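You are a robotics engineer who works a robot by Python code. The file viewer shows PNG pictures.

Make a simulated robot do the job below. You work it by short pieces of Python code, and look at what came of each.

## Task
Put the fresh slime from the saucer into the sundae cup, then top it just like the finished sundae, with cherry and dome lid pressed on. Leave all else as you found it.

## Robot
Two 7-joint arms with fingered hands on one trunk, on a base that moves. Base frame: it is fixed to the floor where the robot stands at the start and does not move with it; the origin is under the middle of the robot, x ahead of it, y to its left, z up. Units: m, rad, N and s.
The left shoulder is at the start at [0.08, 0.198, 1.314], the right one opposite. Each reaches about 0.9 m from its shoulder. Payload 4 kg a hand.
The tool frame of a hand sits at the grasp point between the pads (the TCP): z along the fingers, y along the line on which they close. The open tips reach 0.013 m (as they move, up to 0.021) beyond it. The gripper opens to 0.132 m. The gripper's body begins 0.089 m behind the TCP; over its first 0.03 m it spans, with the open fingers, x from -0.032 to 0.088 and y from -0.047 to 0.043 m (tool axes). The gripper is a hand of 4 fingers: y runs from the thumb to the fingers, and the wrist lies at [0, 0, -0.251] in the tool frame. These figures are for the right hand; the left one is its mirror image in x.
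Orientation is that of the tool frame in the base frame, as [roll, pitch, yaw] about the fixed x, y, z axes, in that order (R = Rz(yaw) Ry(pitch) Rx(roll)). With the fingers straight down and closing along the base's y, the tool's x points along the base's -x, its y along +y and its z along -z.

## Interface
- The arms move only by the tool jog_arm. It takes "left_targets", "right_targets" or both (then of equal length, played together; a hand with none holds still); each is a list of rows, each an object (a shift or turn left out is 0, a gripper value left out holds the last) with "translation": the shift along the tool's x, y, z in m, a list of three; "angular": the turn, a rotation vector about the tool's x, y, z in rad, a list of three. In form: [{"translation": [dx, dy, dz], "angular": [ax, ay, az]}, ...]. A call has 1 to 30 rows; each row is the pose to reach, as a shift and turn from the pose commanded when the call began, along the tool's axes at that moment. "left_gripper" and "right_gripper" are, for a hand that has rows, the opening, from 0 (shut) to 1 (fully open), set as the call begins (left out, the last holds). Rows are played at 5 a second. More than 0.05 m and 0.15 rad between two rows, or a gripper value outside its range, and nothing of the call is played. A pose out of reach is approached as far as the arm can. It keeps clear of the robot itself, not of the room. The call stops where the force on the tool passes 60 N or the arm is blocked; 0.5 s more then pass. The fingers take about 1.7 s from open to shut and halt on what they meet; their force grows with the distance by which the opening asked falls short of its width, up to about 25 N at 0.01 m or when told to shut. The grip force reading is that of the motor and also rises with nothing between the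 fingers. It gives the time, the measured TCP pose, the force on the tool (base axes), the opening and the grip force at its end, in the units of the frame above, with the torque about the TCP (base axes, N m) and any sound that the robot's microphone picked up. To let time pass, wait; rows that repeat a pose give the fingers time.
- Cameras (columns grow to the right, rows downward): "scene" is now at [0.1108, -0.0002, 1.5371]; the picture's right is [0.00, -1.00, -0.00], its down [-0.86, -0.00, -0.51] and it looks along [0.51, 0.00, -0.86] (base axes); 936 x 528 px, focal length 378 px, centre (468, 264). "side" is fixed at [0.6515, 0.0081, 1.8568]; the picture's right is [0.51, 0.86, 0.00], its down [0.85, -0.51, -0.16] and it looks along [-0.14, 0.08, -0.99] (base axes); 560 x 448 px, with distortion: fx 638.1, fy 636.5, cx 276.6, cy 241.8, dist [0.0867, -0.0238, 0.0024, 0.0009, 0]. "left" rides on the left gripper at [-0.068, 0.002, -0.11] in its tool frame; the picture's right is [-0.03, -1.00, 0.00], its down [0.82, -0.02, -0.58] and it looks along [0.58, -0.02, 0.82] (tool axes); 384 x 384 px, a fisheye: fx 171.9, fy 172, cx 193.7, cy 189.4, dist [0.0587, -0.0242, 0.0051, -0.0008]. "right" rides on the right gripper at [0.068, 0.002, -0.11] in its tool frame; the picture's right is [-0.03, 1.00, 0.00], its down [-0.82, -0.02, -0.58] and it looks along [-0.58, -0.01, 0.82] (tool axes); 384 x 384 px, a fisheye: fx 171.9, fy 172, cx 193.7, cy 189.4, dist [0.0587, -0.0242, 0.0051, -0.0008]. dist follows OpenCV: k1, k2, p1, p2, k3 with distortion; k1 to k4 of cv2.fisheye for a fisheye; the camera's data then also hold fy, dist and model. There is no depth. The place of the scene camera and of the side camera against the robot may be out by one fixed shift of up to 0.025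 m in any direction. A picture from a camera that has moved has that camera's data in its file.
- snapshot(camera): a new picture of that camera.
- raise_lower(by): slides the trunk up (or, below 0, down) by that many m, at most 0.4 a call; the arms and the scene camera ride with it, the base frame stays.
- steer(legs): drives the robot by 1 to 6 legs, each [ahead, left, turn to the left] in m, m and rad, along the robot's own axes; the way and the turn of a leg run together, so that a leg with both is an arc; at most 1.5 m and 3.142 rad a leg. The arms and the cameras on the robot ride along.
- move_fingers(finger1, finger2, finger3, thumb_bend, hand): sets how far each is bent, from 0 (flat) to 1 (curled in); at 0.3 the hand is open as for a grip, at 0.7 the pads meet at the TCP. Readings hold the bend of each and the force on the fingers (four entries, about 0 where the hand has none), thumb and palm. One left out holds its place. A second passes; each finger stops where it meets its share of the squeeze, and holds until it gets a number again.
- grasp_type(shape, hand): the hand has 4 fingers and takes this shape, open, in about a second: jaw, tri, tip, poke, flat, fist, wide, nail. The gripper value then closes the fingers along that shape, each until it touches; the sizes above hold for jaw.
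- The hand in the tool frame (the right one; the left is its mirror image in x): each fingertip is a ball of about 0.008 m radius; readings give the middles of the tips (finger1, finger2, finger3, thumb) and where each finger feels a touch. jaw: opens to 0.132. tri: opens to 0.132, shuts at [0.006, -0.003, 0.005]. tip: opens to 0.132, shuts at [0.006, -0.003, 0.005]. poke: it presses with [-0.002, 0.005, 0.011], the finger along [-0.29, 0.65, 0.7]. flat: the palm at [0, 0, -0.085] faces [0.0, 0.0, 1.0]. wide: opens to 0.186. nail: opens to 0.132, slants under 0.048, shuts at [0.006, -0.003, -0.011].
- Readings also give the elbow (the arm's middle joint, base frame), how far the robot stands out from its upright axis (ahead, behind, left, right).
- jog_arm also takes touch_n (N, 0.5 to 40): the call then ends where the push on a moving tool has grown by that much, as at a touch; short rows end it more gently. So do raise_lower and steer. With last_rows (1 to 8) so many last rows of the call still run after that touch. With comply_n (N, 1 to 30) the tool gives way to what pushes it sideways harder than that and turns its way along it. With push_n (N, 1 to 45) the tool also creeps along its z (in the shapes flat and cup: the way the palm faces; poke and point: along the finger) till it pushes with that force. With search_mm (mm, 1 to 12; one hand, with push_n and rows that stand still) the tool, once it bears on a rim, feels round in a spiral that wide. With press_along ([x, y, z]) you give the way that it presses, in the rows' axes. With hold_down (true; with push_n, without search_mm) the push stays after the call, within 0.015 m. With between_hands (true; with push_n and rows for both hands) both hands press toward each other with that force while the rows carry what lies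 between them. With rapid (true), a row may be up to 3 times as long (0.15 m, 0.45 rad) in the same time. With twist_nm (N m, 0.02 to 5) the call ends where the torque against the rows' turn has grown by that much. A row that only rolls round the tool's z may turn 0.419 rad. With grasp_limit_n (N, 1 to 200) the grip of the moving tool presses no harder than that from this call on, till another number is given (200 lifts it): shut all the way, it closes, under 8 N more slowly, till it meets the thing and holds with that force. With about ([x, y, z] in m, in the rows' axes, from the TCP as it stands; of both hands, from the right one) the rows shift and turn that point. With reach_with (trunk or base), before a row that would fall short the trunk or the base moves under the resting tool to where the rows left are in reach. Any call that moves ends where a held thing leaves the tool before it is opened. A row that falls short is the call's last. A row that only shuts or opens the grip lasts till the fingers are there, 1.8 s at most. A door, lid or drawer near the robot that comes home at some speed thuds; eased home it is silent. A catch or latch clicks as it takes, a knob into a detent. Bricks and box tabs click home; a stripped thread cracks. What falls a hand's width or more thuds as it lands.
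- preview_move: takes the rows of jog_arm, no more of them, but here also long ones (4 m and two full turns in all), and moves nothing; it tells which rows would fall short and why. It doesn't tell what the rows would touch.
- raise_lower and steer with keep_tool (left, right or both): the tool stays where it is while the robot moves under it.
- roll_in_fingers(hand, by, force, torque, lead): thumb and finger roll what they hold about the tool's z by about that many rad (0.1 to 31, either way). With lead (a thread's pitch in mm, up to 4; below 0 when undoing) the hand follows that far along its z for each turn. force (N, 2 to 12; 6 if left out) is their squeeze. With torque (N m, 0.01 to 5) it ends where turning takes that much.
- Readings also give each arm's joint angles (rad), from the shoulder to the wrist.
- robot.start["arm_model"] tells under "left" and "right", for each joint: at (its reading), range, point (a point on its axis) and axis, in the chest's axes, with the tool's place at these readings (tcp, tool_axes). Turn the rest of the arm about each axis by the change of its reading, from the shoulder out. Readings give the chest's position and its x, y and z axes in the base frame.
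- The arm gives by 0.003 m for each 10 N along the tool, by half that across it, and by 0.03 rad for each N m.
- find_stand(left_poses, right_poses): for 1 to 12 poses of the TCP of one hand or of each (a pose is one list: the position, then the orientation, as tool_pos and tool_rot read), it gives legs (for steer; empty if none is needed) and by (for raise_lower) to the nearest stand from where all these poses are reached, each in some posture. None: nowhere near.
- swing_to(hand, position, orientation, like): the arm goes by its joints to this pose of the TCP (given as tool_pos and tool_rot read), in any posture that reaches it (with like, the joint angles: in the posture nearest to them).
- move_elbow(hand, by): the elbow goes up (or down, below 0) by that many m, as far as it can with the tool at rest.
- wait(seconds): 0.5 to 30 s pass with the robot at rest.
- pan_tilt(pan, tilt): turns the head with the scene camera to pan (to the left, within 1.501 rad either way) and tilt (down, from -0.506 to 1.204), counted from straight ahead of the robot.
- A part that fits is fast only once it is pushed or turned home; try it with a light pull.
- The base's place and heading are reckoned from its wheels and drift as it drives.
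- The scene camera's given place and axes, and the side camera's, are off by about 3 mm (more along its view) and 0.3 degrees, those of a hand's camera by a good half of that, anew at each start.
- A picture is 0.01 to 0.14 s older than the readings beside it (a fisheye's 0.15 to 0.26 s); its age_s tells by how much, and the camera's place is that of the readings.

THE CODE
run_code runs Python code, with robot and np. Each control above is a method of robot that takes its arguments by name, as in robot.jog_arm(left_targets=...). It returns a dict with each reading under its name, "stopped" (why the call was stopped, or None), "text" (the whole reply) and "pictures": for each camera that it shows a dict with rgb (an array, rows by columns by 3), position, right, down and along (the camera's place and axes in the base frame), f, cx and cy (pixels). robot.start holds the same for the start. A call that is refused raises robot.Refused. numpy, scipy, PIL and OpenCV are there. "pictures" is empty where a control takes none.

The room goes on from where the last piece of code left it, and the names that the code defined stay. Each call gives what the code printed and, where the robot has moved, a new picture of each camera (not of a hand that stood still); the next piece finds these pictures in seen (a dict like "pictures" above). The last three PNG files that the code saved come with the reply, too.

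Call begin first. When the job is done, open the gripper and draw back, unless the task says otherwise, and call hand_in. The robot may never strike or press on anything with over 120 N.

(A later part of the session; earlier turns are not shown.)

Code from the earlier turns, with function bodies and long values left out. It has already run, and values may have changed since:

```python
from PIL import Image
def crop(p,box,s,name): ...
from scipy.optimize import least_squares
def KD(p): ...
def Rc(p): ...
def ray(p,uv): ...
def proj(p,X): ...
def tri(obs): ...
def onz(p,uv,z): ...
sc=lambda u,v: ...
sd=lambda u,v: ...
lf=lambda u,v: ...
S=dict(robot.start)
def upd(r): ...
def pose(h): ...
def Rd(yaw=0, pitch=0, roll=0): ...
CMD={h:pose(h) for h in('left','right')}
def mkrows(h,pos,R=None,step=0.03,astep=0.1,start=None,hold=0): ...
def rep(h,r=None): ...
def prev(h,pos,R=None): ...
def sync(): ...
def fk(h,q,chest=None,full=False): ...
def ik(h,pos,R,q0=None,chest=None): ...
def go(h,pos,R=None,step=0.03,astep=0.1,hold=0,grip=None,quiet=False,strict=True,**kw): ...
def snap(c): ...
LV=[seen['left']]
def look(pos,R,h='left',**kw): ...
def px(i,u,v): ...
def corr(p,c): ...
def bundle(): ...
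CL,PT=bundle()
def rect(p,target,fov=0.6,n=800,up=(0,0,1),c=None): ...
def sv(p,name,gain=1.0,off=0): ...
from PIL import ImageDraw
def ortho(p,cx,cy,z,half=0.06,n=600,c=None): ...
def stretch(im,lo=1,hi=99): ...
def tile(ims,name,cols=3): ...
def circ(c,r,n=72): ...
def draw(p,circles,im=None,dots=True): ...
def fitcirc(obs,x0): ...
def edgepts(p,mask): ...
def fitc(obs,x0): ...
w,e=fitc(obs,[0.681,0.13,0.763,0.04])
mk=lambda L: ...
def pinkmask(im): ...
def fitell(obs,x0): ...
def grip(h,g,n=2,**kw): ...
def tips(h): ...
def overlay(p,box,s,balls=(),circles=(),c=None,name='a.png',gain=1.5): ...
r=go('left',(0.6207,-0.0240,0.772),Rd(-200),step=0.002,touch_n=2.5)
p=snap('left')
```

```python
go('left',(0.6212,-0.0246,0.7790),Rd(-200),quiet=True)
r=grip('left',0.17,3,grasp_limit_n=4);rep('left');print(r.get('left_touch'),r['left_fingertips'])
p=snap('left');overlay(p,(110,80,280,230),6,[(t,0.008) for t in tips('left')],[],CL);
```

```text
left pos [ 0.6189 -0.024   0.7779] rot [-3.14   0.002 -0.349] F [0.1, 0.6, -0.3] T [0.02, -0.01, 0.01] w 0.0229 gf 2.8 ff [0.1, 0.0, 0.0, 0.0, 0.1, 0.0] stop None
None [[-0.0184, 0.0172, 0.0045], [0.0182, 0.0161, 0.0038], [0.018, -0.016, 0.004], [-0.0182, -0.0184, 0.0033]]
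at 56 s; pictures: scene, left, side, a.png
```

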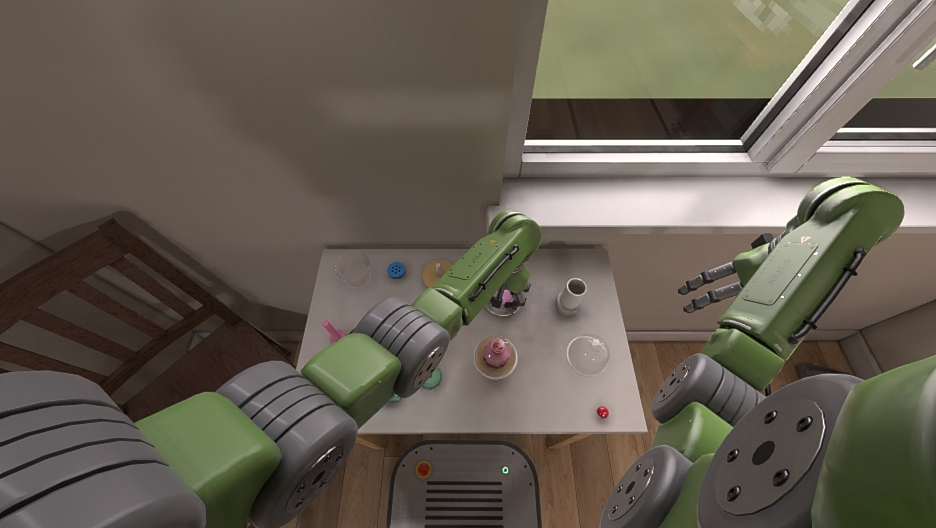

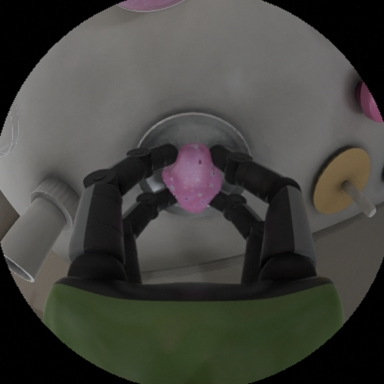

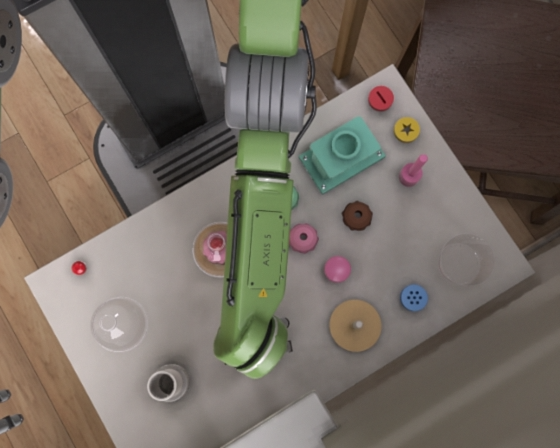

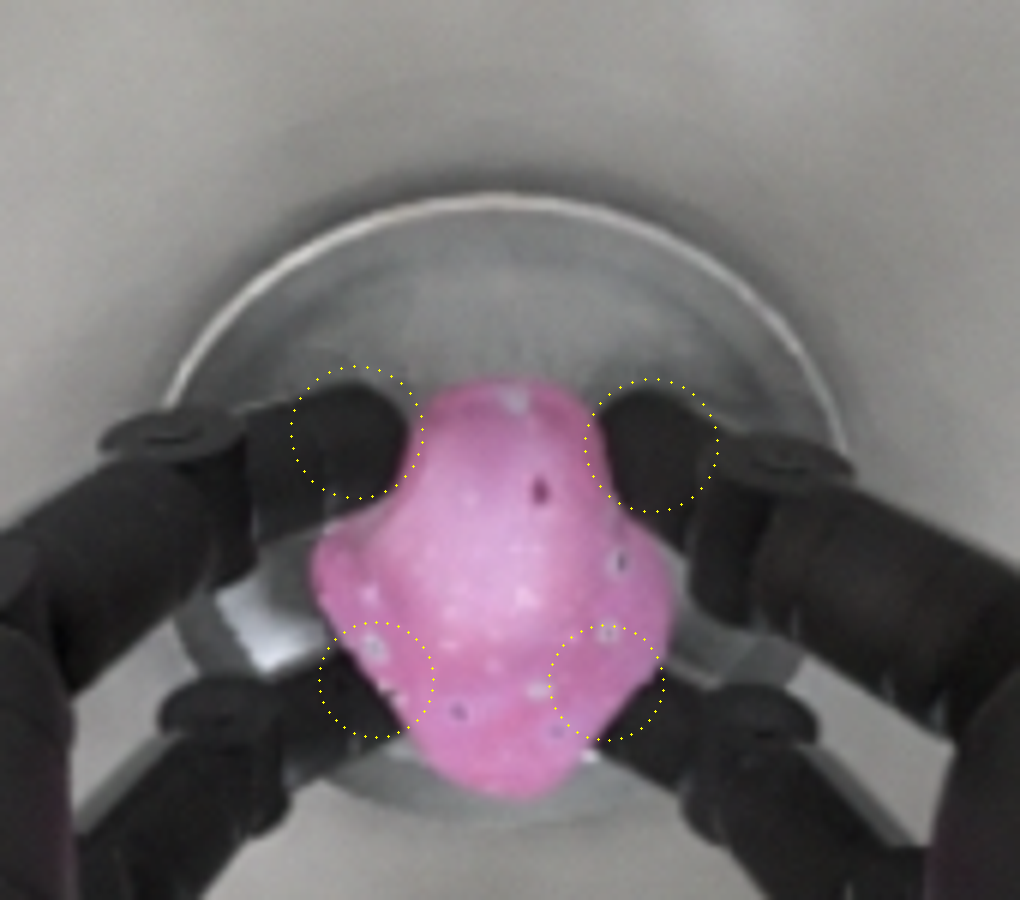

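```python
go('left',(0.6205,-0.0244,0.81),Rd(-200),step=0.008)
p=snap('left');overlay(p,(110,80,280,230),6,[(t,0.008) for t in tips('left')],[((0.6206,-0.0244,0.77),0.048)],CL);print(S['clock'])
```

```text
left pos [ 0.6183 -0.0234  0.8094] rot [-3.14  0.   -0.35] F [0.1, 0.3, -0.6] T [0.01, -0.01, -0.01] w 0.0175 gf 0.6 ff [0.1, 0.1, 0.1, 0.0, 0.0, 0.0] stop None
57.4
at 57 s; pictures: scene, left, side, a.png
```

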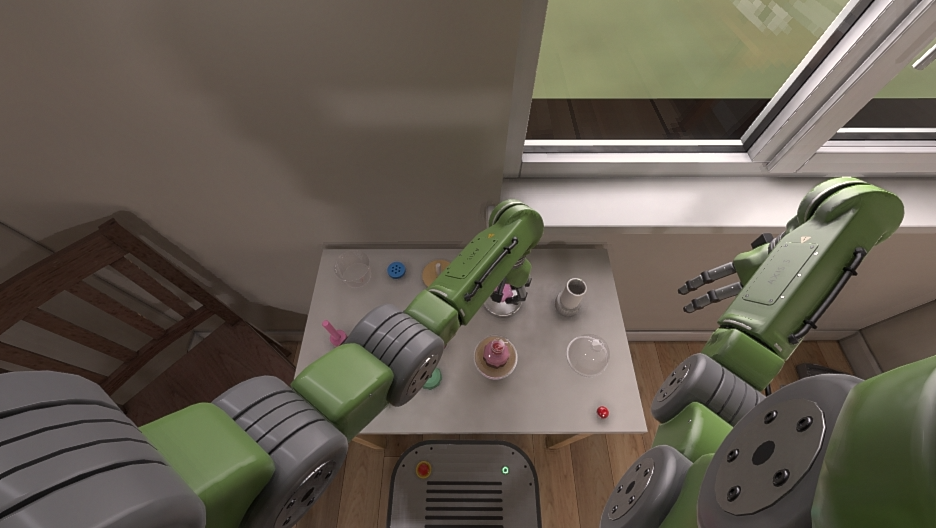

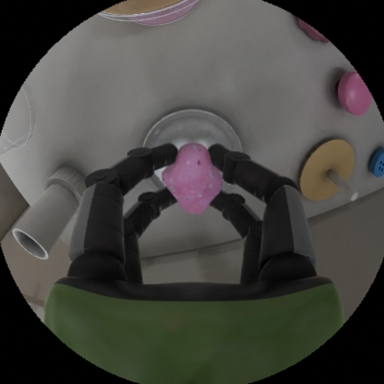

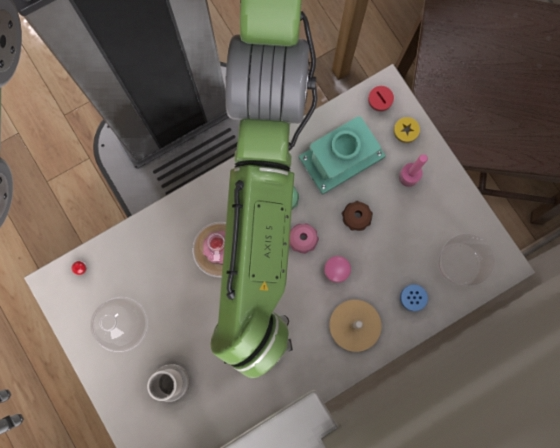

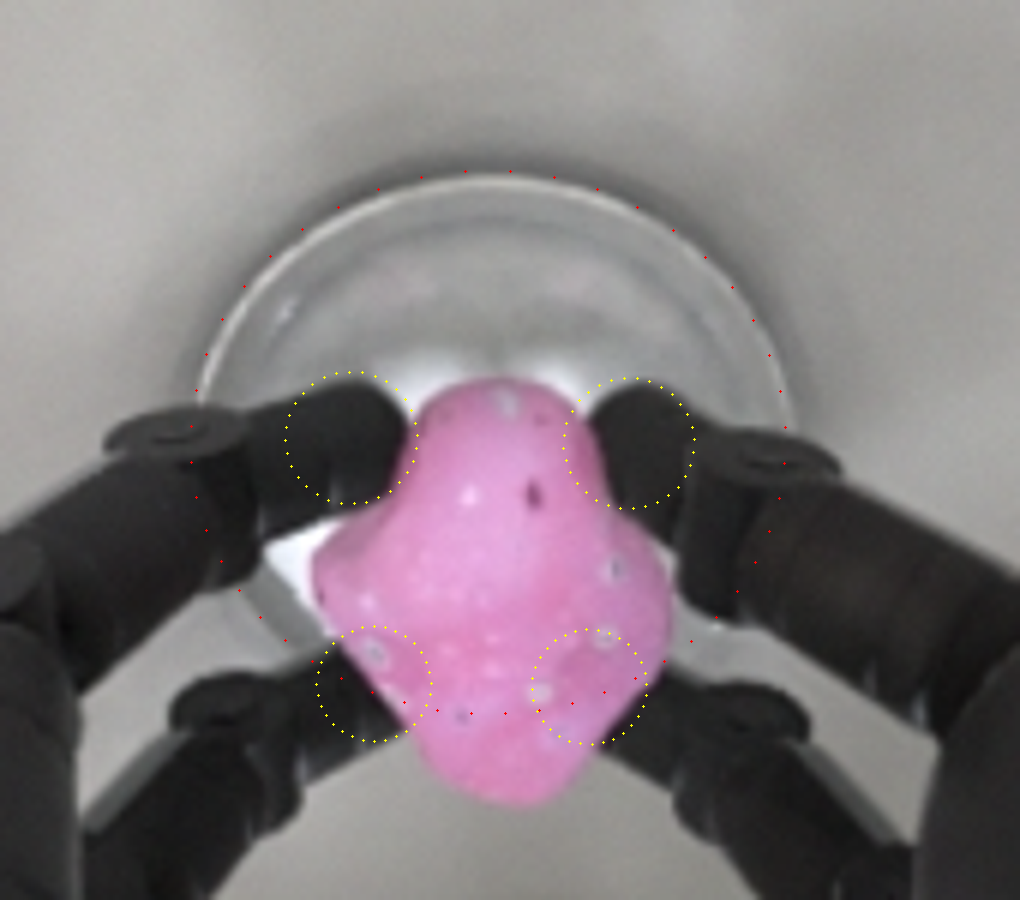

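```python
def pinkinfo(p,box=(150,120,240,240)):
    g=p['rgb'][box[1]:box[3],box[0]:box[2]].astype(float);m=((g[...,0]+g[...,2])/2-g[...,1])>22
    v,u=np.nonzero(m);return m.sum(),u.mean()+box[0],v.mean()+box[1]
a=pinkinfo(p);b=pinkinfo(snap('left'));print(a,b)
assert abs(a[0]-b[0])<0.1*a[0] and abs(a[2]-b[2])<3
go('left',(0.622,-0.02,0.865),step=0.02)
go('left',(0.682,0.335,0.865),Rd(-180),step=0.03)
go('left',(0.682,0.335,0.826),step=0.01)
p=snap('left');print(pinkinfo(p));overlay(p,(110,80,280,230),6,[],[((0.682,0.335,0.8105),0.0428),((0.682,0.335,0.763),0.0345)],CL,gain=2);print(S['clock'])
```

```text
(np.int64(2674), np.float64(192.5972326103216), np.float64(178.89528795811518)) (np.int64(2635), np.float64(192.65578747628084), np.float64(178.9100569259962))
left pos [ 0.6192 -0.0185  0.8648] rot [-3.141 -0.001 -0.349] F [0.6, 1.3, -0.9] T [0.02, 0.01, 0.03] w 0.0172 gf 0.3 ff [0.0, 0.1, 0.0, 0.0, 0.0, 0.0] stop None
left pos [0.68   0.3354 0.8626] rot [ 3.14   0.001 -0.001] F [-0.3, 0.8, 0.9] T [0.05, 0.02, -0.03] w 0.0171 gf 0.7 ff [0.0, 0.1, 0.0, 0.1, 0.0, 0.0] stop None
left pos [0.68   0.3346 0.8265] rot [ 3.141 -0.003 -0.001] F [0.6, -0.4, -0.7] T [0.0, 0.0, 0.01] w 0.0171 gf 0.4 ff [0.0, 0.0, 0.0, 0.0, 0.1, 0.0] stop None
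(np.int64(2353), np.float64(192.244793880153), np.float64(176.31321716957075))
63.1
at 63 s; pictures: scene, left, side, a.png
```

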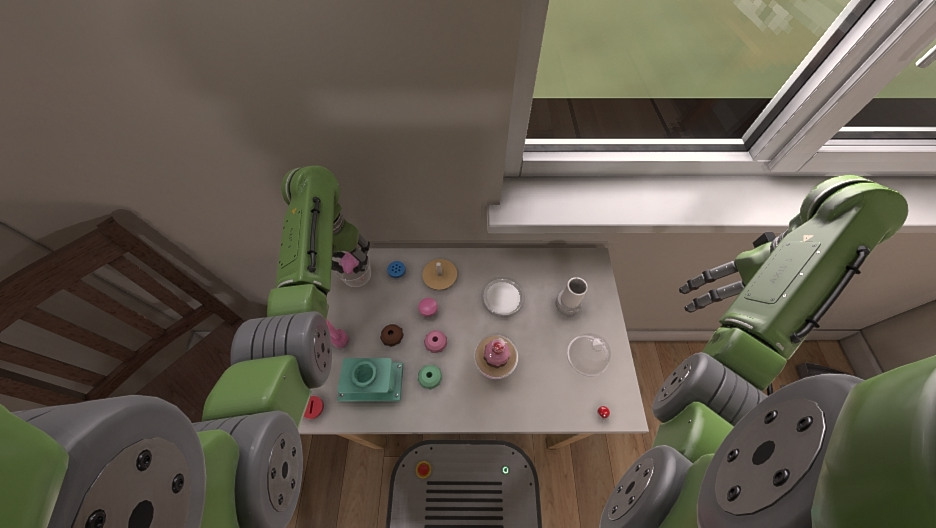

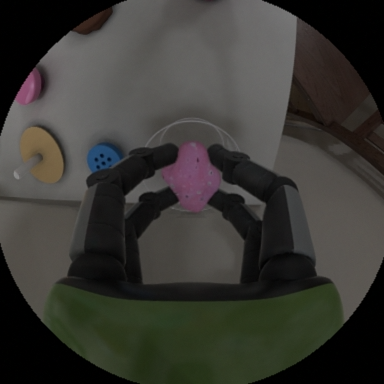

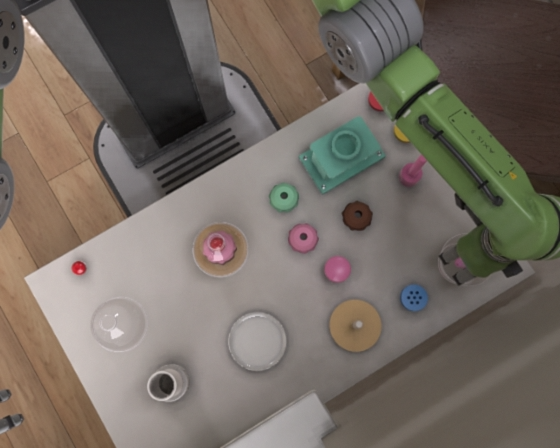

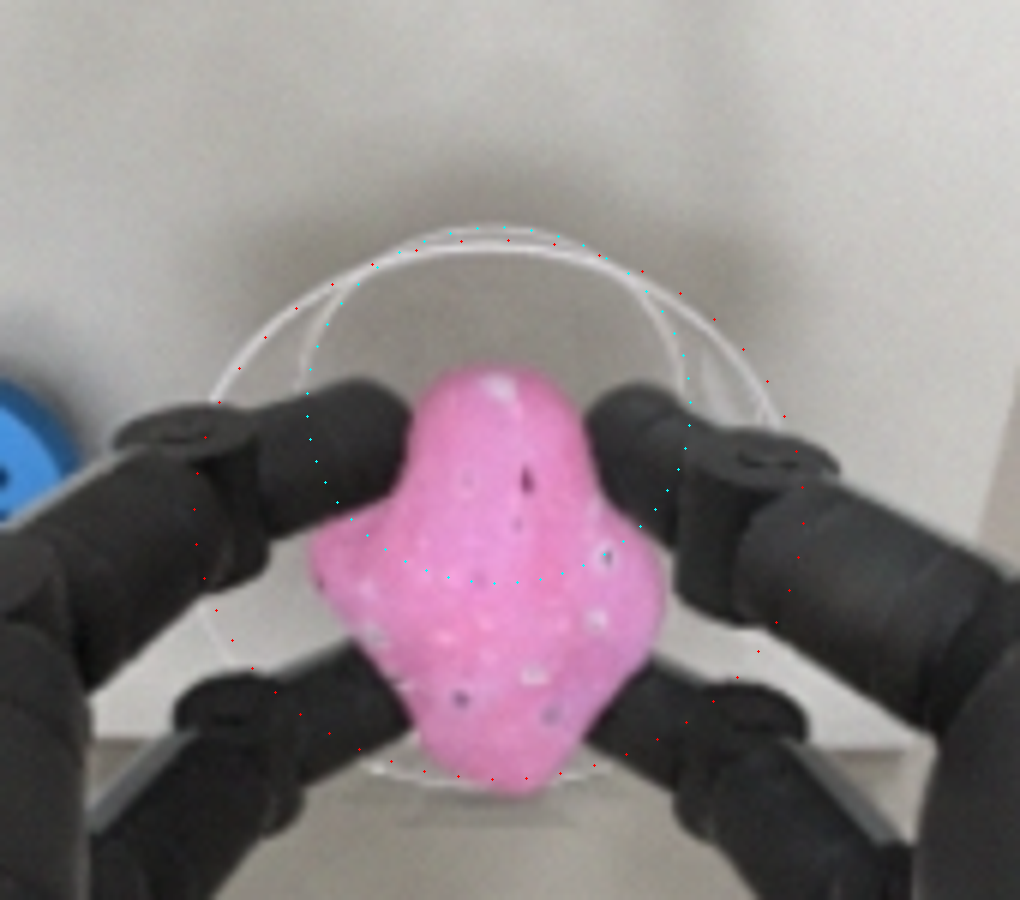

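```python
go('left',(0.6825,0.3345,0.8255),quiet=True)
r=grip('left',0.45,6);rep('left');print([l for l in r['text'].split('\n') if 'sound' in l or 'heard' in l])
upd(robot.wait(seconds=1.5))
p=snap('left');overlay(p,(110,80,280,230),6,[],[((0.682,0.335,0.8105),0.0428),((0.682,0.335,0.763),0.0345)],CL,gain=2);print(S['clock'])
```

```text
left pos [0.6805 0.3345 0.8262] rot [ 3.141 -0.003 -0.001] F [0.4, 0.1, 0.3] T [-0.05, 0.01, 0.0] w 0.0593 gf 0.1 ff [0.3, 0.0, 0.1, 0.1, 0.1, 0.0] stop None
[]
67.0
at 67 s; pictures: scene, left, side, a.png
```

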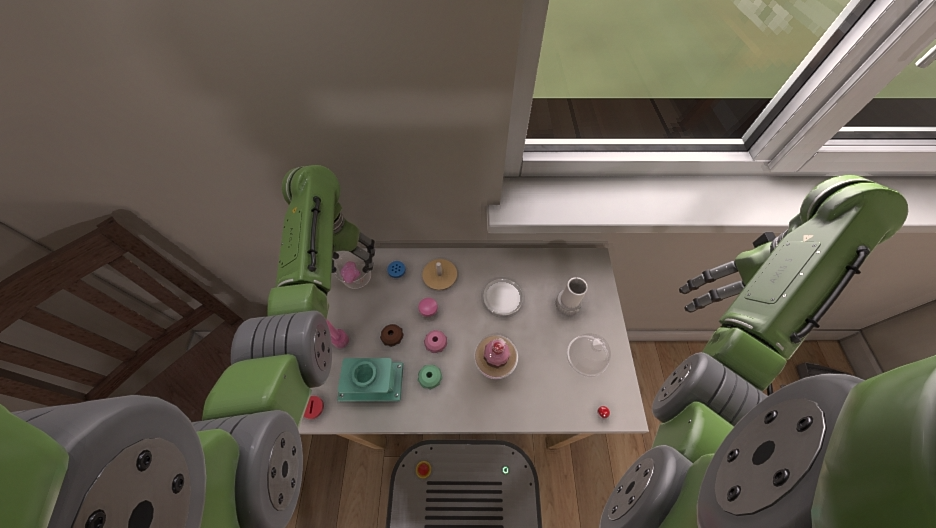

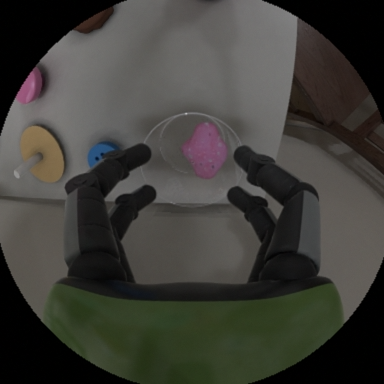

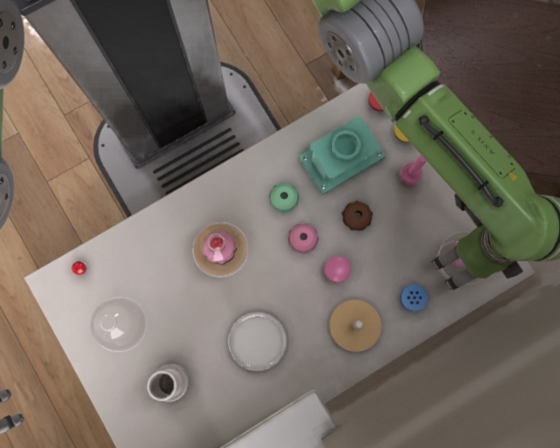

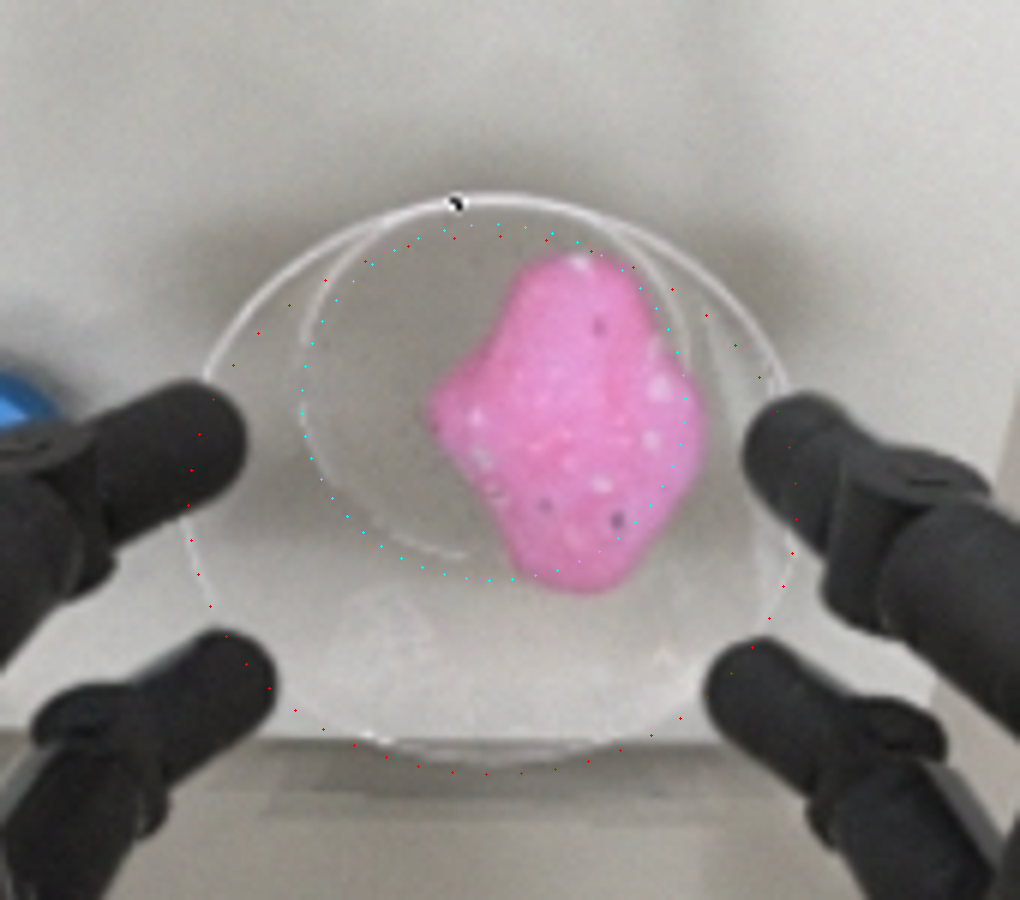

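```python
a=look((0.68,0.335,0.865),Rd(-180),step=0.01)
grip('left',0.8,1)
b=look((0.70,0.335,0.885),Rd(-180))
c=look((0.66,0.33,0.875),Rd(-250))
d=look((0.66,0.32,0.875),Rd(-110))
CI=[a,b,c,d];print(CI)
CV=[rect(LV[i],(0.677,0.335,0.795),0.7,600,up=(1,0,0),c=CL) for i in CI]
tile([draw(v,[((0.677,0.335,0.8105),0.0428),((0.677,0.335,0.763),0.0345)],stretch(v['rgb'],10,99)) for v in CV],'a.png',2)
```

```text
left pos [0.6791 0.337  0.8659] rot [ 3.14  -0.008  0.   ] F [-0.6, 0.0, 0.1] T [0.01, 0.0, 0.01] w 0.0594 gf 0.0 ff [0.0, 0.0, 0.0, 0.0, 0.0, 0.0] stop None
left pos [0.6999 0.3373 0.8846] rot [-3.141 -0.003 -0.001] F [0.4, -0.9, -0.2] T [0.0, -0.01, 0.0] w 0.1045 gf 0.0 ff [0.1, 0.0, 0.0, 0.0, 0.0, 0.0] stop None
left pos [0.6573 0.3293 0.8752] rot [-3.139  0.002 -1.223] F [-0.1, -0.6, 0.1] T [0.05, 0.01, 0.02] w 0.1045 gf 0.0 ff [0.0, 0.1, 0.0, 0.0, 0.1, 0.0] stop None
left pos [0.6563 0.3224 0.8744] rot [ 3.136 -0.005  1.223] F [-0.6, 0.3, 0.1] T [-0.01, 0.0, 0.01] w 0.1045 gf 0.0 ff [0.1, 0.0, 0.0, 0.1, 0.0, 0.1] stop None
[10, 11, 12, 13]
at 80 s; pictures: scene, left, side, a.png
```

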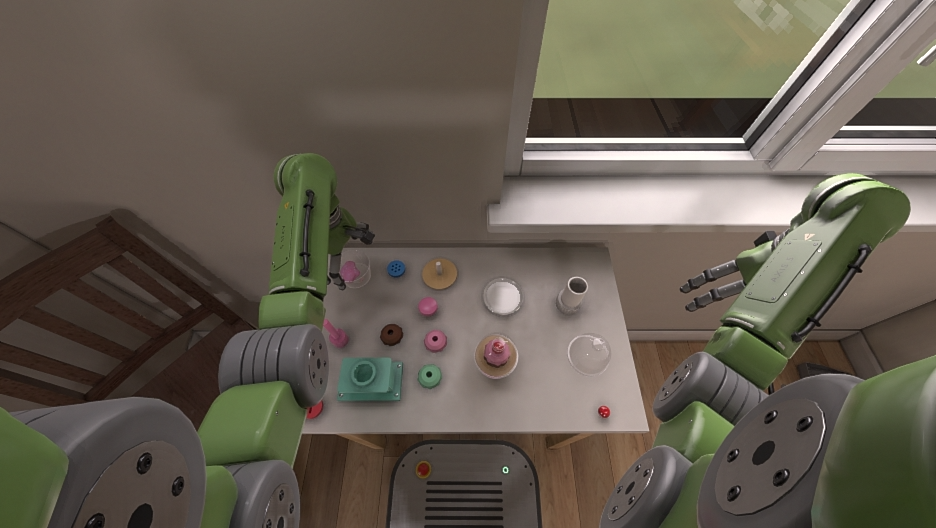

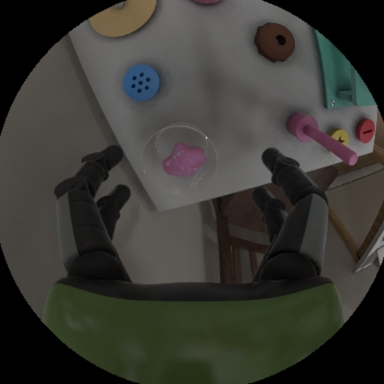

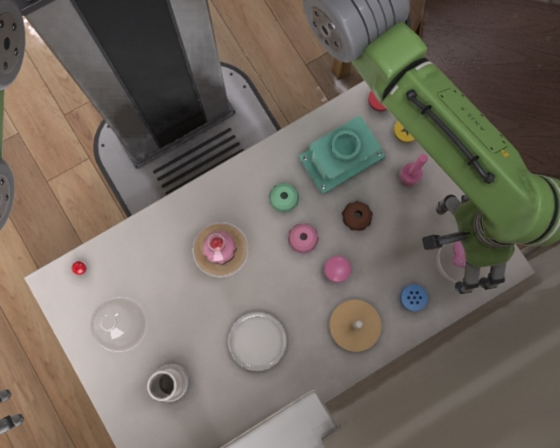

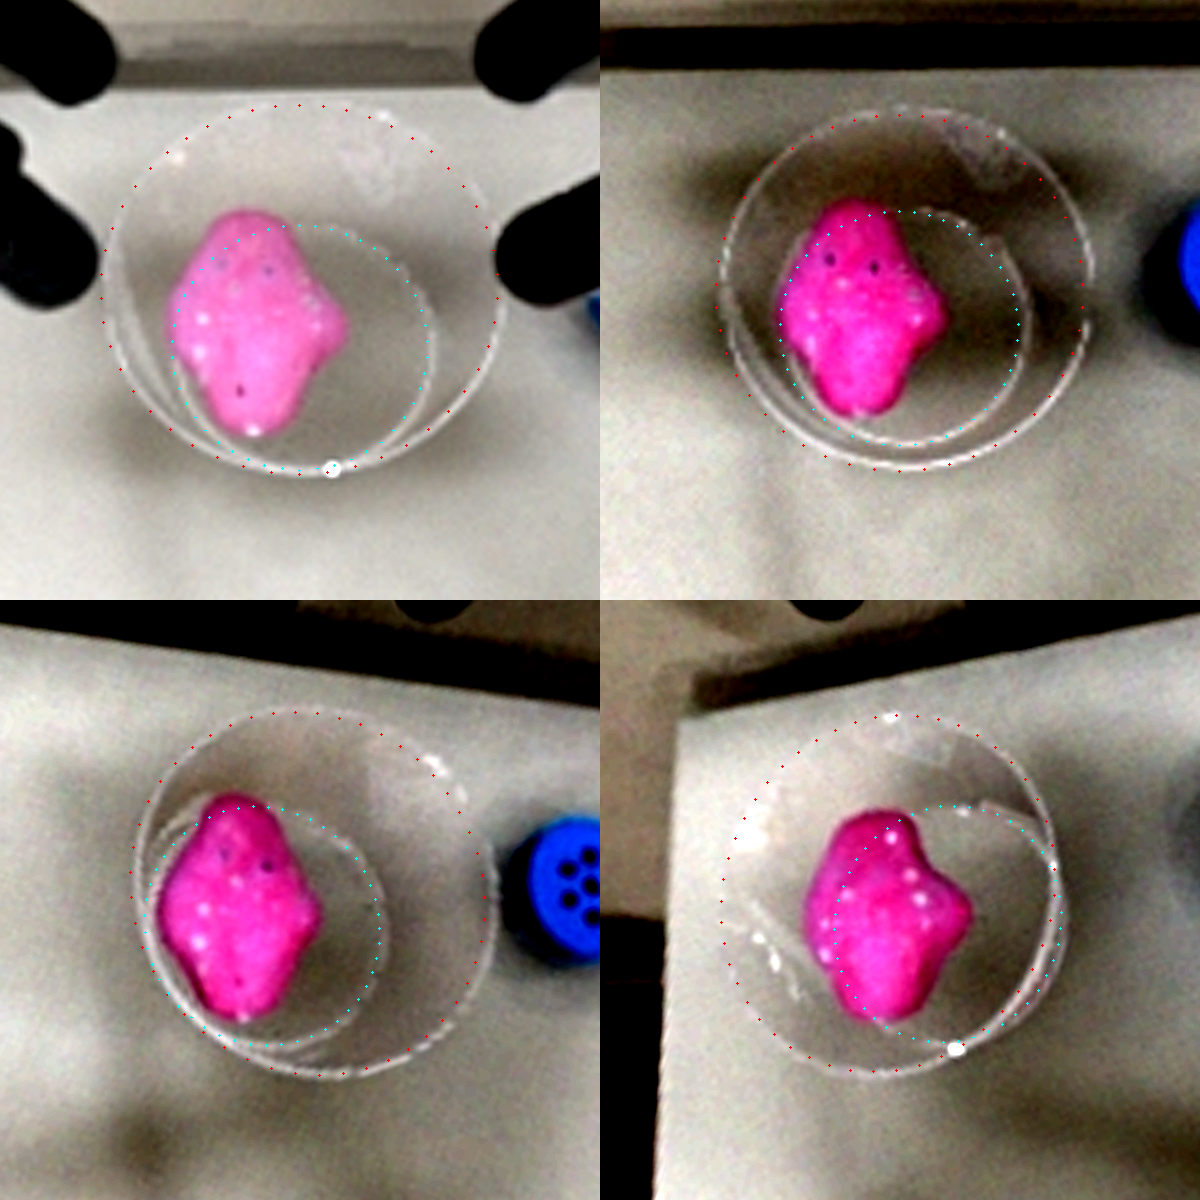

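```python
from scipy.ndimage import map_coordinates, gaussian_filter
from scipy.optimize import minimize
def ridge(p):
    g=p['rgb'].astype(float).mean(2);return np.clip(gaussian_filter(g,0.6)-gaussian_filter(g,2.0),-3,6)
def ridgefit(ps,x0,c=None,fix=()):
    qs=[corr(p,CL if c is None else c) for p in ps];rs=[ridge(p) for p in ps];x0=np.array(x0,float)
    fr=[i for i in range(4) if i not in fix]
    def full(d):
        x=x0.copy();x[fr]+=d*1e-3;return x
    def f(d):
        x=full(d);X=circ(x[:3],x[3],120);s=0
        for q,r in zip(qs,rs):
            uv=proj(q,X);s+=map_coordinates(r,[uv[:,1],uv[:,0]],order=1).mean()
        return -s
    n=len(fr);s=minimize(f,np.zeros(n),method='Nelder-Mead',options=dict(initial_simplex=np.vstack([np.zeros(n),np.eye(n)*1.0]),xatol=0.02,fatol=1e-4));return full(s.x),-s.fun/len(ps)
cup,sc_=ridgefit([LV[i] for i in CI],[0.6775,0.334,0.8105,0.043]);print(cup,sc_)
for i in CI: print(i,ridgefit([LV[i]],cup,fix=(2,3)))
go('left',(0.675,0.13,0.885),Rd(-180))
ims=[]
for sh in('tri','tip'):
    upd(robot.grasp_type(shape=sh,hand='left'))
    for g in(0.4,0.2,0.09):
        r=grip('left',g,2);print(sh,g,r['left_gripper_width'],np.array(r['left_fingertips']).tolist())
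        ims.append(overlay(snap('left'),(90,90,290,290),3,[(t,0.008) for t in tips('left')],[],CL,gain=1.8))
tile(ims,'a.png')
```

```text
[0.6771 0.3337 0.8131 0.0425] 2.8076347318261856
10 (array([0.6771, 0.3341, 0.8131, 0.0425]), np.float64(3.661653162013075))
11 (array([0.6777, 0.3332, 0.8131, 0.0425]), np.float64(3.506495675267262))
12 (array([0.6771, 0.3339, 0.8131, 0.0425]), np.float64(3.204357345470683))
13 (array([0.6761, 0.3341, 0.8131, 0.0425]), np.float64(2.4274467366412456))
left pos [0.6726 0.1314 0.8844] rot [-3.139  0.003 -0.007] F [0.3, -0.3, -0.5] T [0.01, 0.02, 0.0] w 0.1045 gf 0.0 ff [0.0, 0.1, 0.0, 0.1, 0.0, 0.0] stop None
tri 0.4 0.0526 [[-0.0179, 0.0336, 0.0046], [0.0179, 0.0342, 0.005], [0.0177, -0.033, 0.005], [-0.0173, -0.0351, 0.005]]
tri 0.2 0.0259 [[-0.0173, 0.0209, 0.0044], [0.0178, 0.0215, 0.005], [0.0183, -0.0206, 0.0048], [-0.0183, -0.021, 0.0045]]
tri 0.09 0.0102 [[-0.0184, 0.0132, 0.005], [0.0182, 0.0124, 0.0044], [0.0178, -0.0133, 0.0048], [-0.0182, -0.0133, 0.0052]]
tip 0.4 0.0527 [[-0.018, 0.0334, 0.0047], [0.0184, 0.0344, 0.0054], [0.0183, -0.0341, 0.0052], [-0.0176, -0.0353, 0.0047]]
tip 0.2 0.0254 [[-0.0181, 0.0211, 0.0052], [0.0177, 0.0206, 0.0053], [0.0183, -0.0204, 0.0047], [-0.0185, -0.0213, 0.0051]]
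tip 0.09 0.0137 [[-0.0183, 0.013, 0.0052], [0.0173, 0.0132, 0.0043], [0.0176, -0.0132, 0.0049], [-0.0182, -0.0141, 0.0055]]
at 96 s; pictures: scene, left, side, a.png
```

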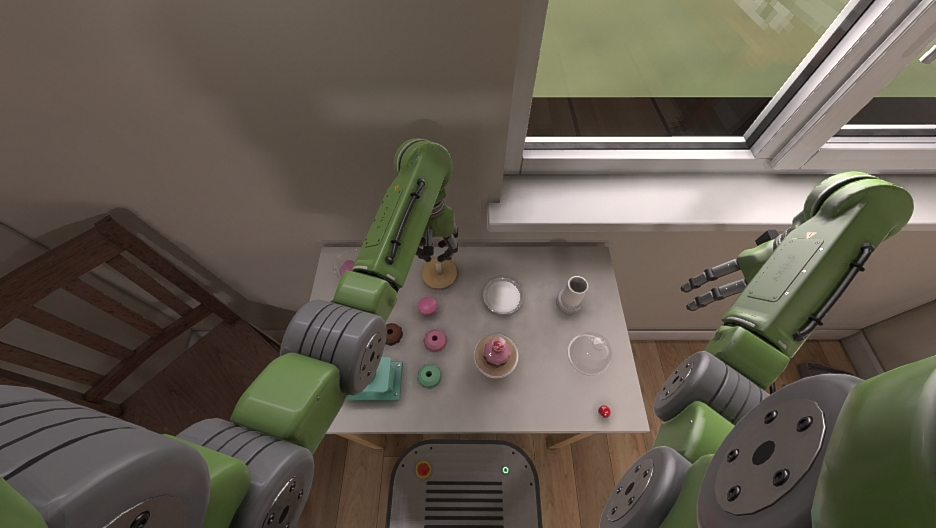

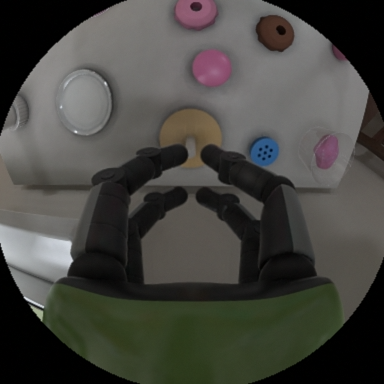

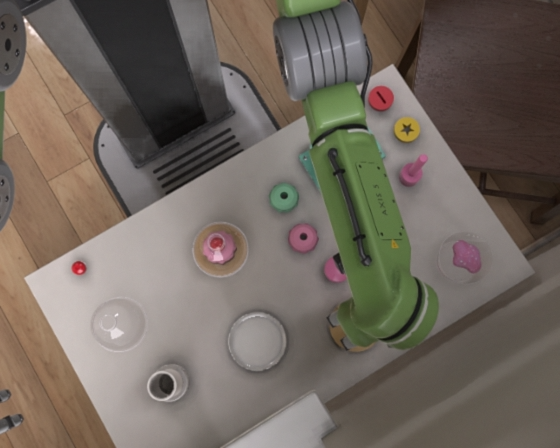

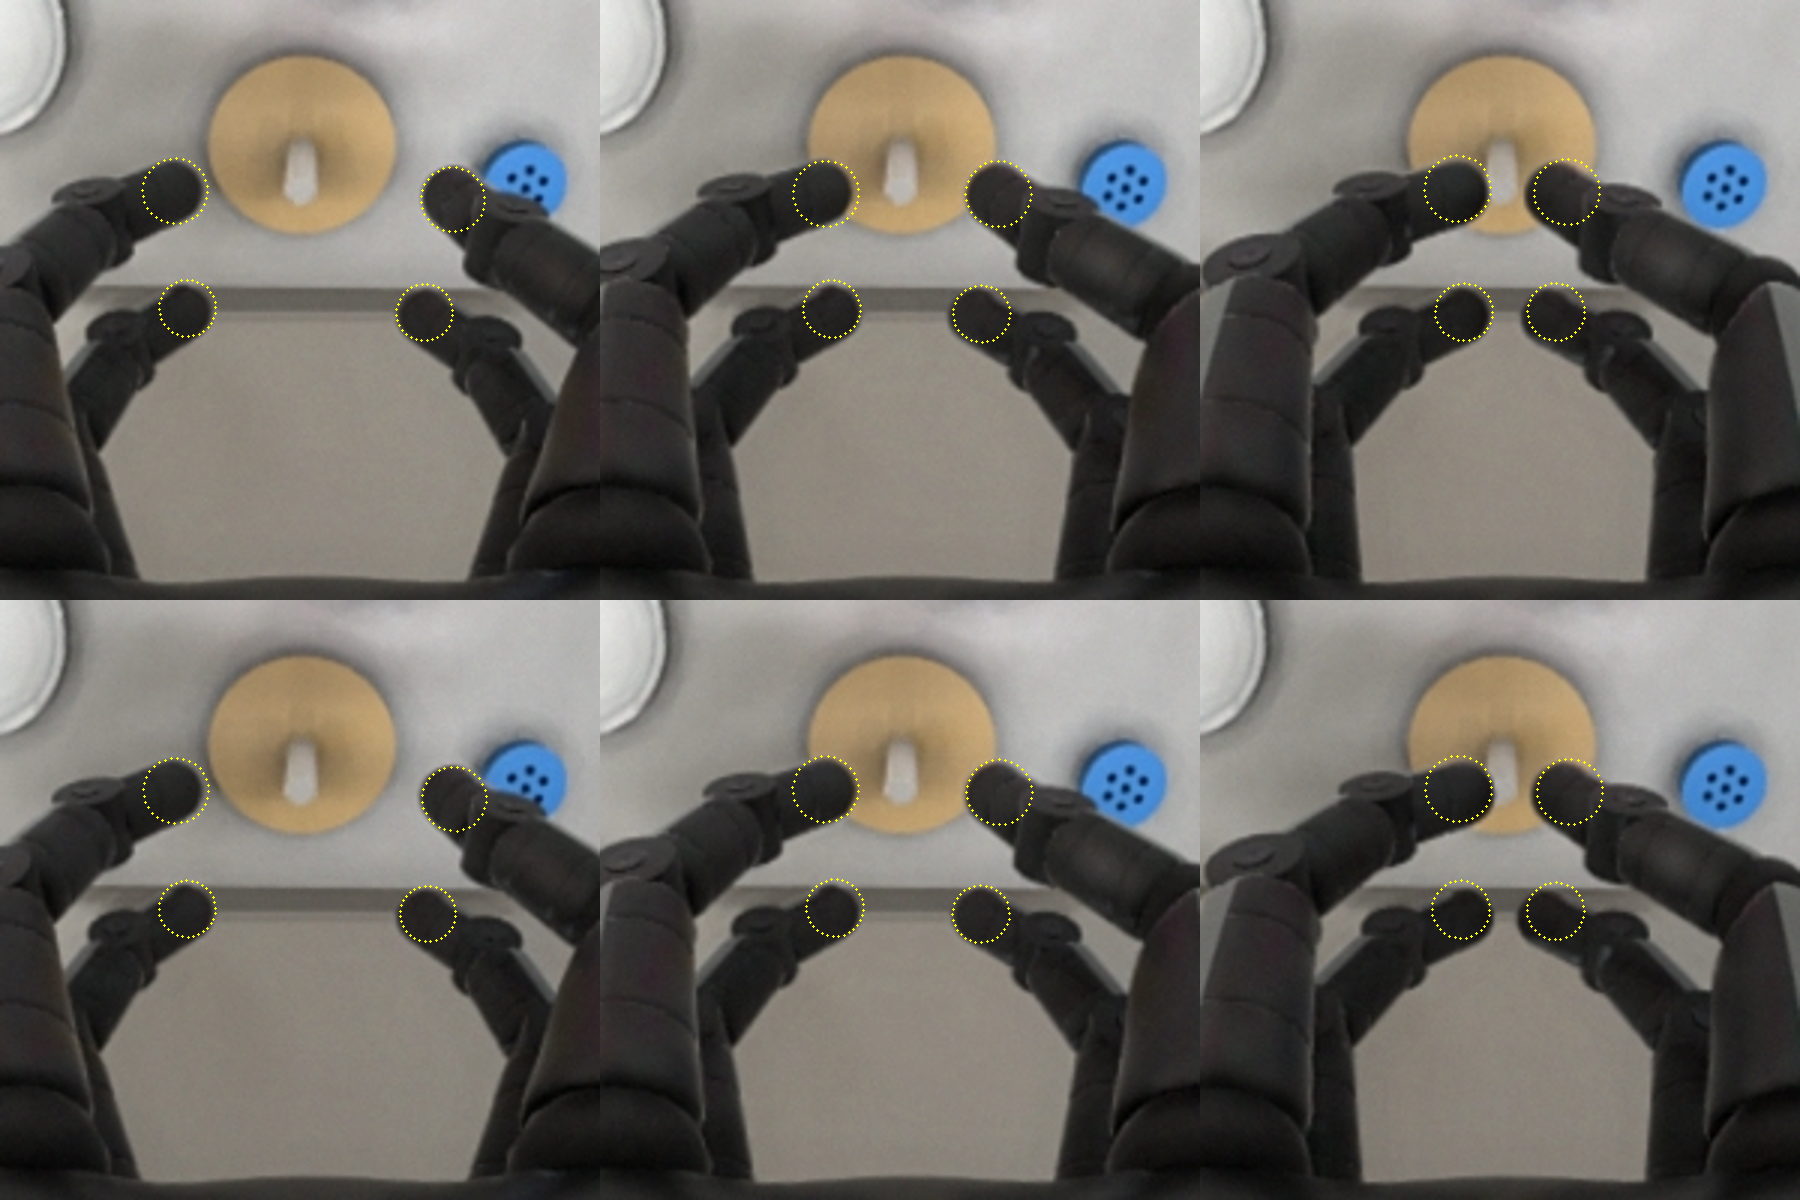

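```python
def darkblob(p,uv,r=4):
    g=p['rgb'].astype(float).mean(2);u0,v0=uv
    for _ in range(4):
        gg=np.linspace(-r,r,8*int(r)+1);U,W=np.meshgrid(gg+u0,gg+v0);a=map_coordinates(g,[W,U],order=1);m=np.hypot(U-u0,W-v0)<=r
        w=np.clip(np.percentile(a[m],60)-a,0,None)*m;u0,v0=(w*U).sum()/w.sum(),(w*W).sum()/w.sum()
    return u0,v0
def edgefit(ps,x0,feat,fix=(),c=None,span=0.004,valid=None,ret=False):
    # feat(rgb)-> high inside; finds outward falling edge along radial lines
    c=CL if c is None else c;x=np.array(x0,float);qs=[corr(p,c) for p in ps];fs=[gaussian_filter(feat(p['rgb'].astype(float)),0.5) for p in ps]
    fr=[i for i in range(4) if i not in fix]
    for it in range(3):
        O=[];D=[];UV=[]
        for p,q,F in zip(ps,qs,fs):
            lum=p['rgb'].astype(float).mean(2);L=[]
            for t in np.linspace(0,2*np.pi,72,endpoint=False):
                s=np.linspace(-span,span,41);X=np.c_[x[0]+(x[3]+s)*np.cos(t),x[1]+(x[3]+s)*np.sin(t),np.full(41,x[2])]
                uv=proj(q,X);a=map_coordinates(F,[uv[:,1],uv[:,0]],order=1);l=map_coordinates(lum,[uv[:,1],uv[:,0]],order=1)
                hi,lo=a[:6].mean(),a[-6:].mean()
                if hi-lo<8 or (valid and not valid(t,l)): continue
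                i=np.argmax(a<(hi+lo)/2)
                if i==0: continue
                fq=(a[i-1]-(hi+lo)/2)/(a[i-1]-a[i]);e=uv[i-1]+fq*(uv[i]-uv[i-1]);o,d=ray(q,e);O.append(o);D.append(d);L.append(e)
            UV.append(np.array(L))
        O=np.array(O);D=np.array(D)
        def f(y):
            z=x.copy();z[fr]=y;X=O+D*((z[2]-O[:,2])/D[:,2])[:,None];return (np.hypot(X[:,0]-z[0],X[:,1]-z[1])-z[3])*1000
        s=least_squares(f,x[fr],loss='cauchy',f_scale=0.3,x_scale=1e-3);x[fr]=s.x
    return (x,UV) if ret else (x,round(float(np.median(abs(s.fun))),2),len(O))
tan=lambda g:g[...,0]-g[...,2]
upd(robot.grasp_type(shape='jaw',hand='left'))
grip('left',0.3,1)
a=look((0.6993,0.130,0.84),Rd(-180))
print(edgefit([LV[a]],w,tan,fix=(2,3),valid=lambda t,l:l.min()>45))
print(edgefit([LV[i] for i in(1,4,6,8,9,a)],w,tan,valid=lambda t,l:l.min()>45))
overlay(LV[a],(110,60,280,230),6,[(t,0.008) for t in tips('left')],[(w[:3],w[3]),(PT['post'],0.005)],CL,gain=1.8);
```

```text
left pos [0.6952 0.132  0.841 ] rot [-3.141  0.003 -0.003] F [-0.7, -0.4, 0.2] T [-0.03, -0.03, 0.03] w 0.0391 gf 0.0 ff [0.1, 0.0, 0.0, 0.1, 0.0, 0.0] stop None
(array([0.6819, 0.1296, 0.7683, 0.0431]), 0.23, 62)
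(array([0.6815, 0.1294, 0.7677, 0.043 ]), 0.27, 402)
at 100 s; pictures: scene, left, side, a.png
```

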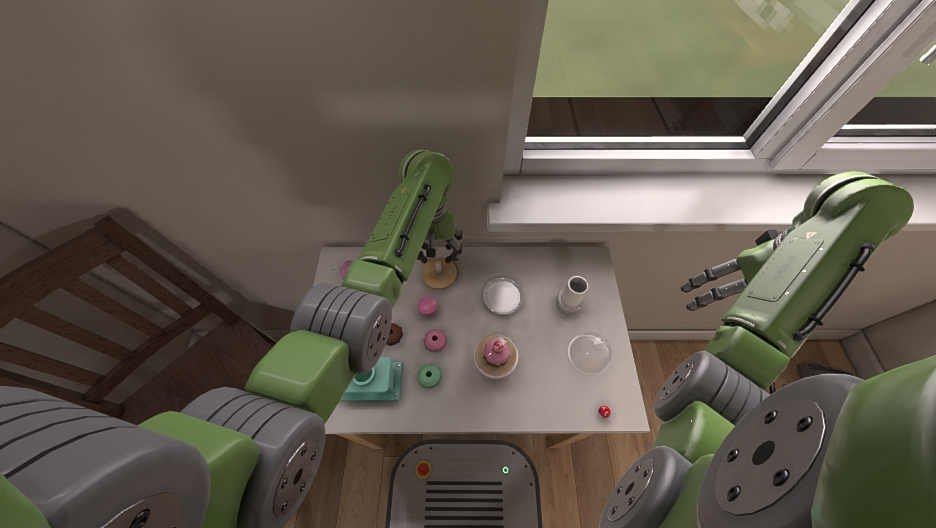

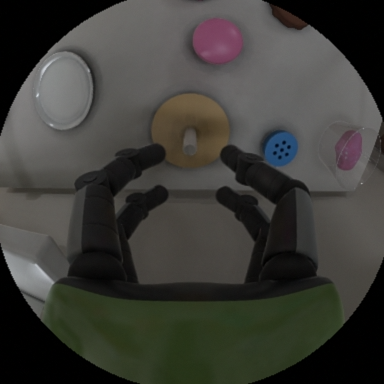

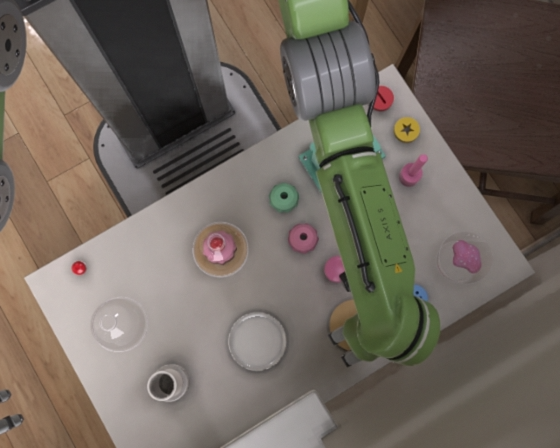

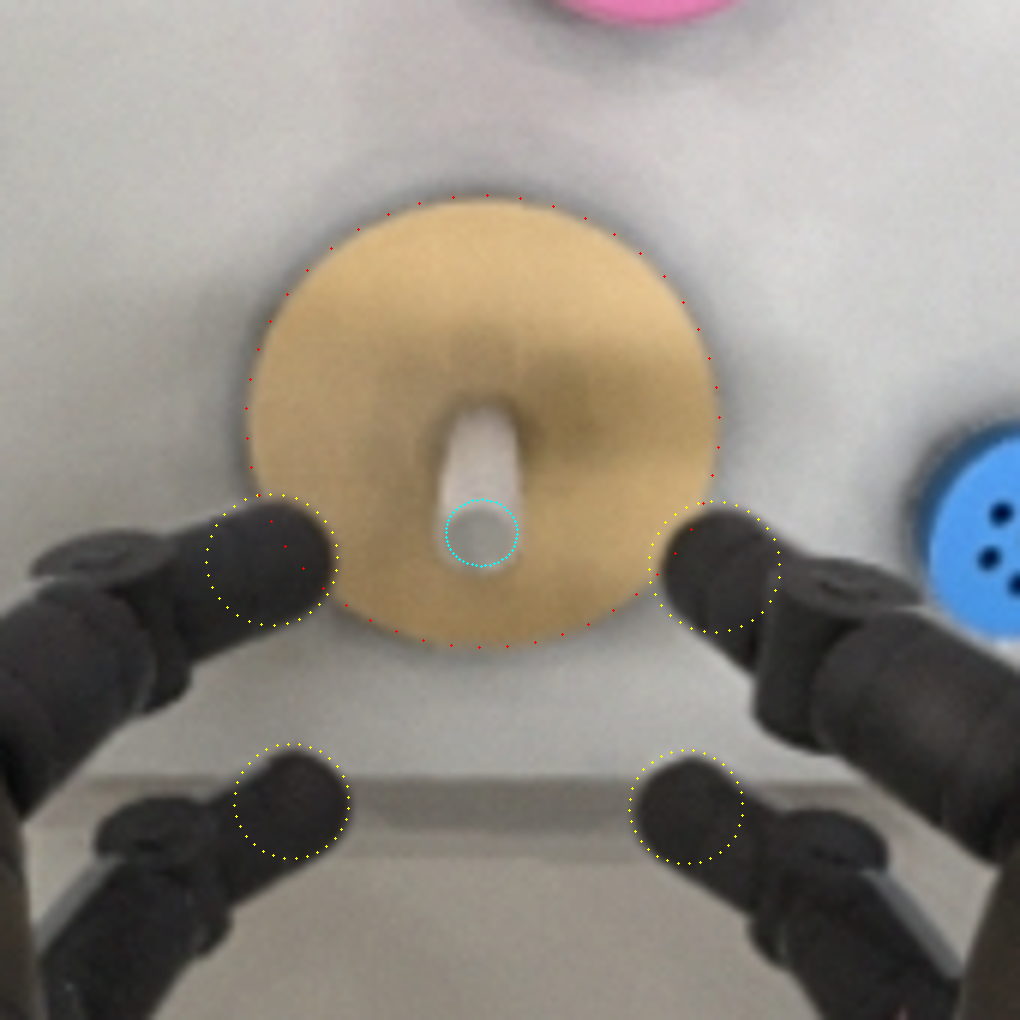

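```python
def mv(h,pos,R=None,**kw):
    R=CMD[h][1] if R is None else R
    CMD[h]=pose(h);r=go(h,pos,R,**kw);CMD[h]=(CMD[h][0],R);return r
def fine(h,pos,R=None,tol=0.0006,n=3,**kw):
    R=CMD[h][1] if R is None else R
    for i in range(n):
        mv(h,pos,R,hold=1,quiet=True,**kw);p,M=pose(h)
        if np.linalg.norm(p-pos)<tol and (M.inv()*R).magnitude()<0.006:break
    rep(h)
def look(pos,R,h='left',**kw):
    mv(h,pos,R,**kw); upd(robot.wait(seconds=0.5)); LV.append(snap(h)); return len(LV)-1
fine('left',(0.699,0.1297,0.83),Rd(-180))
grip('left',0.2,1)
fine('left',(0.699,0.1297,0.804),Rd(-180),step=0.008)
upd(robot.wait(seconds=0.5));p=snap('left');rep('left')
e=edgefit([p],w,tan,fix=(2,3),valid=lambda t,l:l.min()>45);print(e);X,R=pose('left');print(R.inv().apply(e[0][:3]-X))
overlay(p,(110,60,280,230),6,[(t,0.008) for t in tips('left')],[(w[:3],w[3]),(PT['post'],0.005)],CL,gain=1.8);
```

```text
left pos [0.699  0.1299 0.8297] rot [-3.141 -0.001  0.   ] F [0.2, 0.7, 0.0] T [0.0, 0.04, 0.01] w 0.0391 gf 0.0 ff [0.0, 0.1, 0.0, 0.0, 0.0, 0.0] stop None
left pos [0.6991 0.1298 0.8032] rot [-3.141 -0.001  0.   ] F [0.2, -0.4, -0.9] T [-0.03, 0.01, 0.0] w 0.026 gf 0.0 ff [0.1, 0.1, 0.0, 0.0, 0.1, 0.0] stop None
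left pos [0.6992 0.1296 0.8031] rot [-3.141 -0.001  0.   ] F [0.3, 0.8, 0.2] T [0.01, -0.02, 0.0] w 0.026 gf 0.0 ff [0.0, 0.1, 0.0, 0.1, 0.0, 0.0] stop None
(array([0.6818, 0.1291, 0.7683, 0.0431]), 0.23, 46)
[-0.0175  0.0005  0.0348]
at 105 s; pictures: scene, left, side, a.png
```

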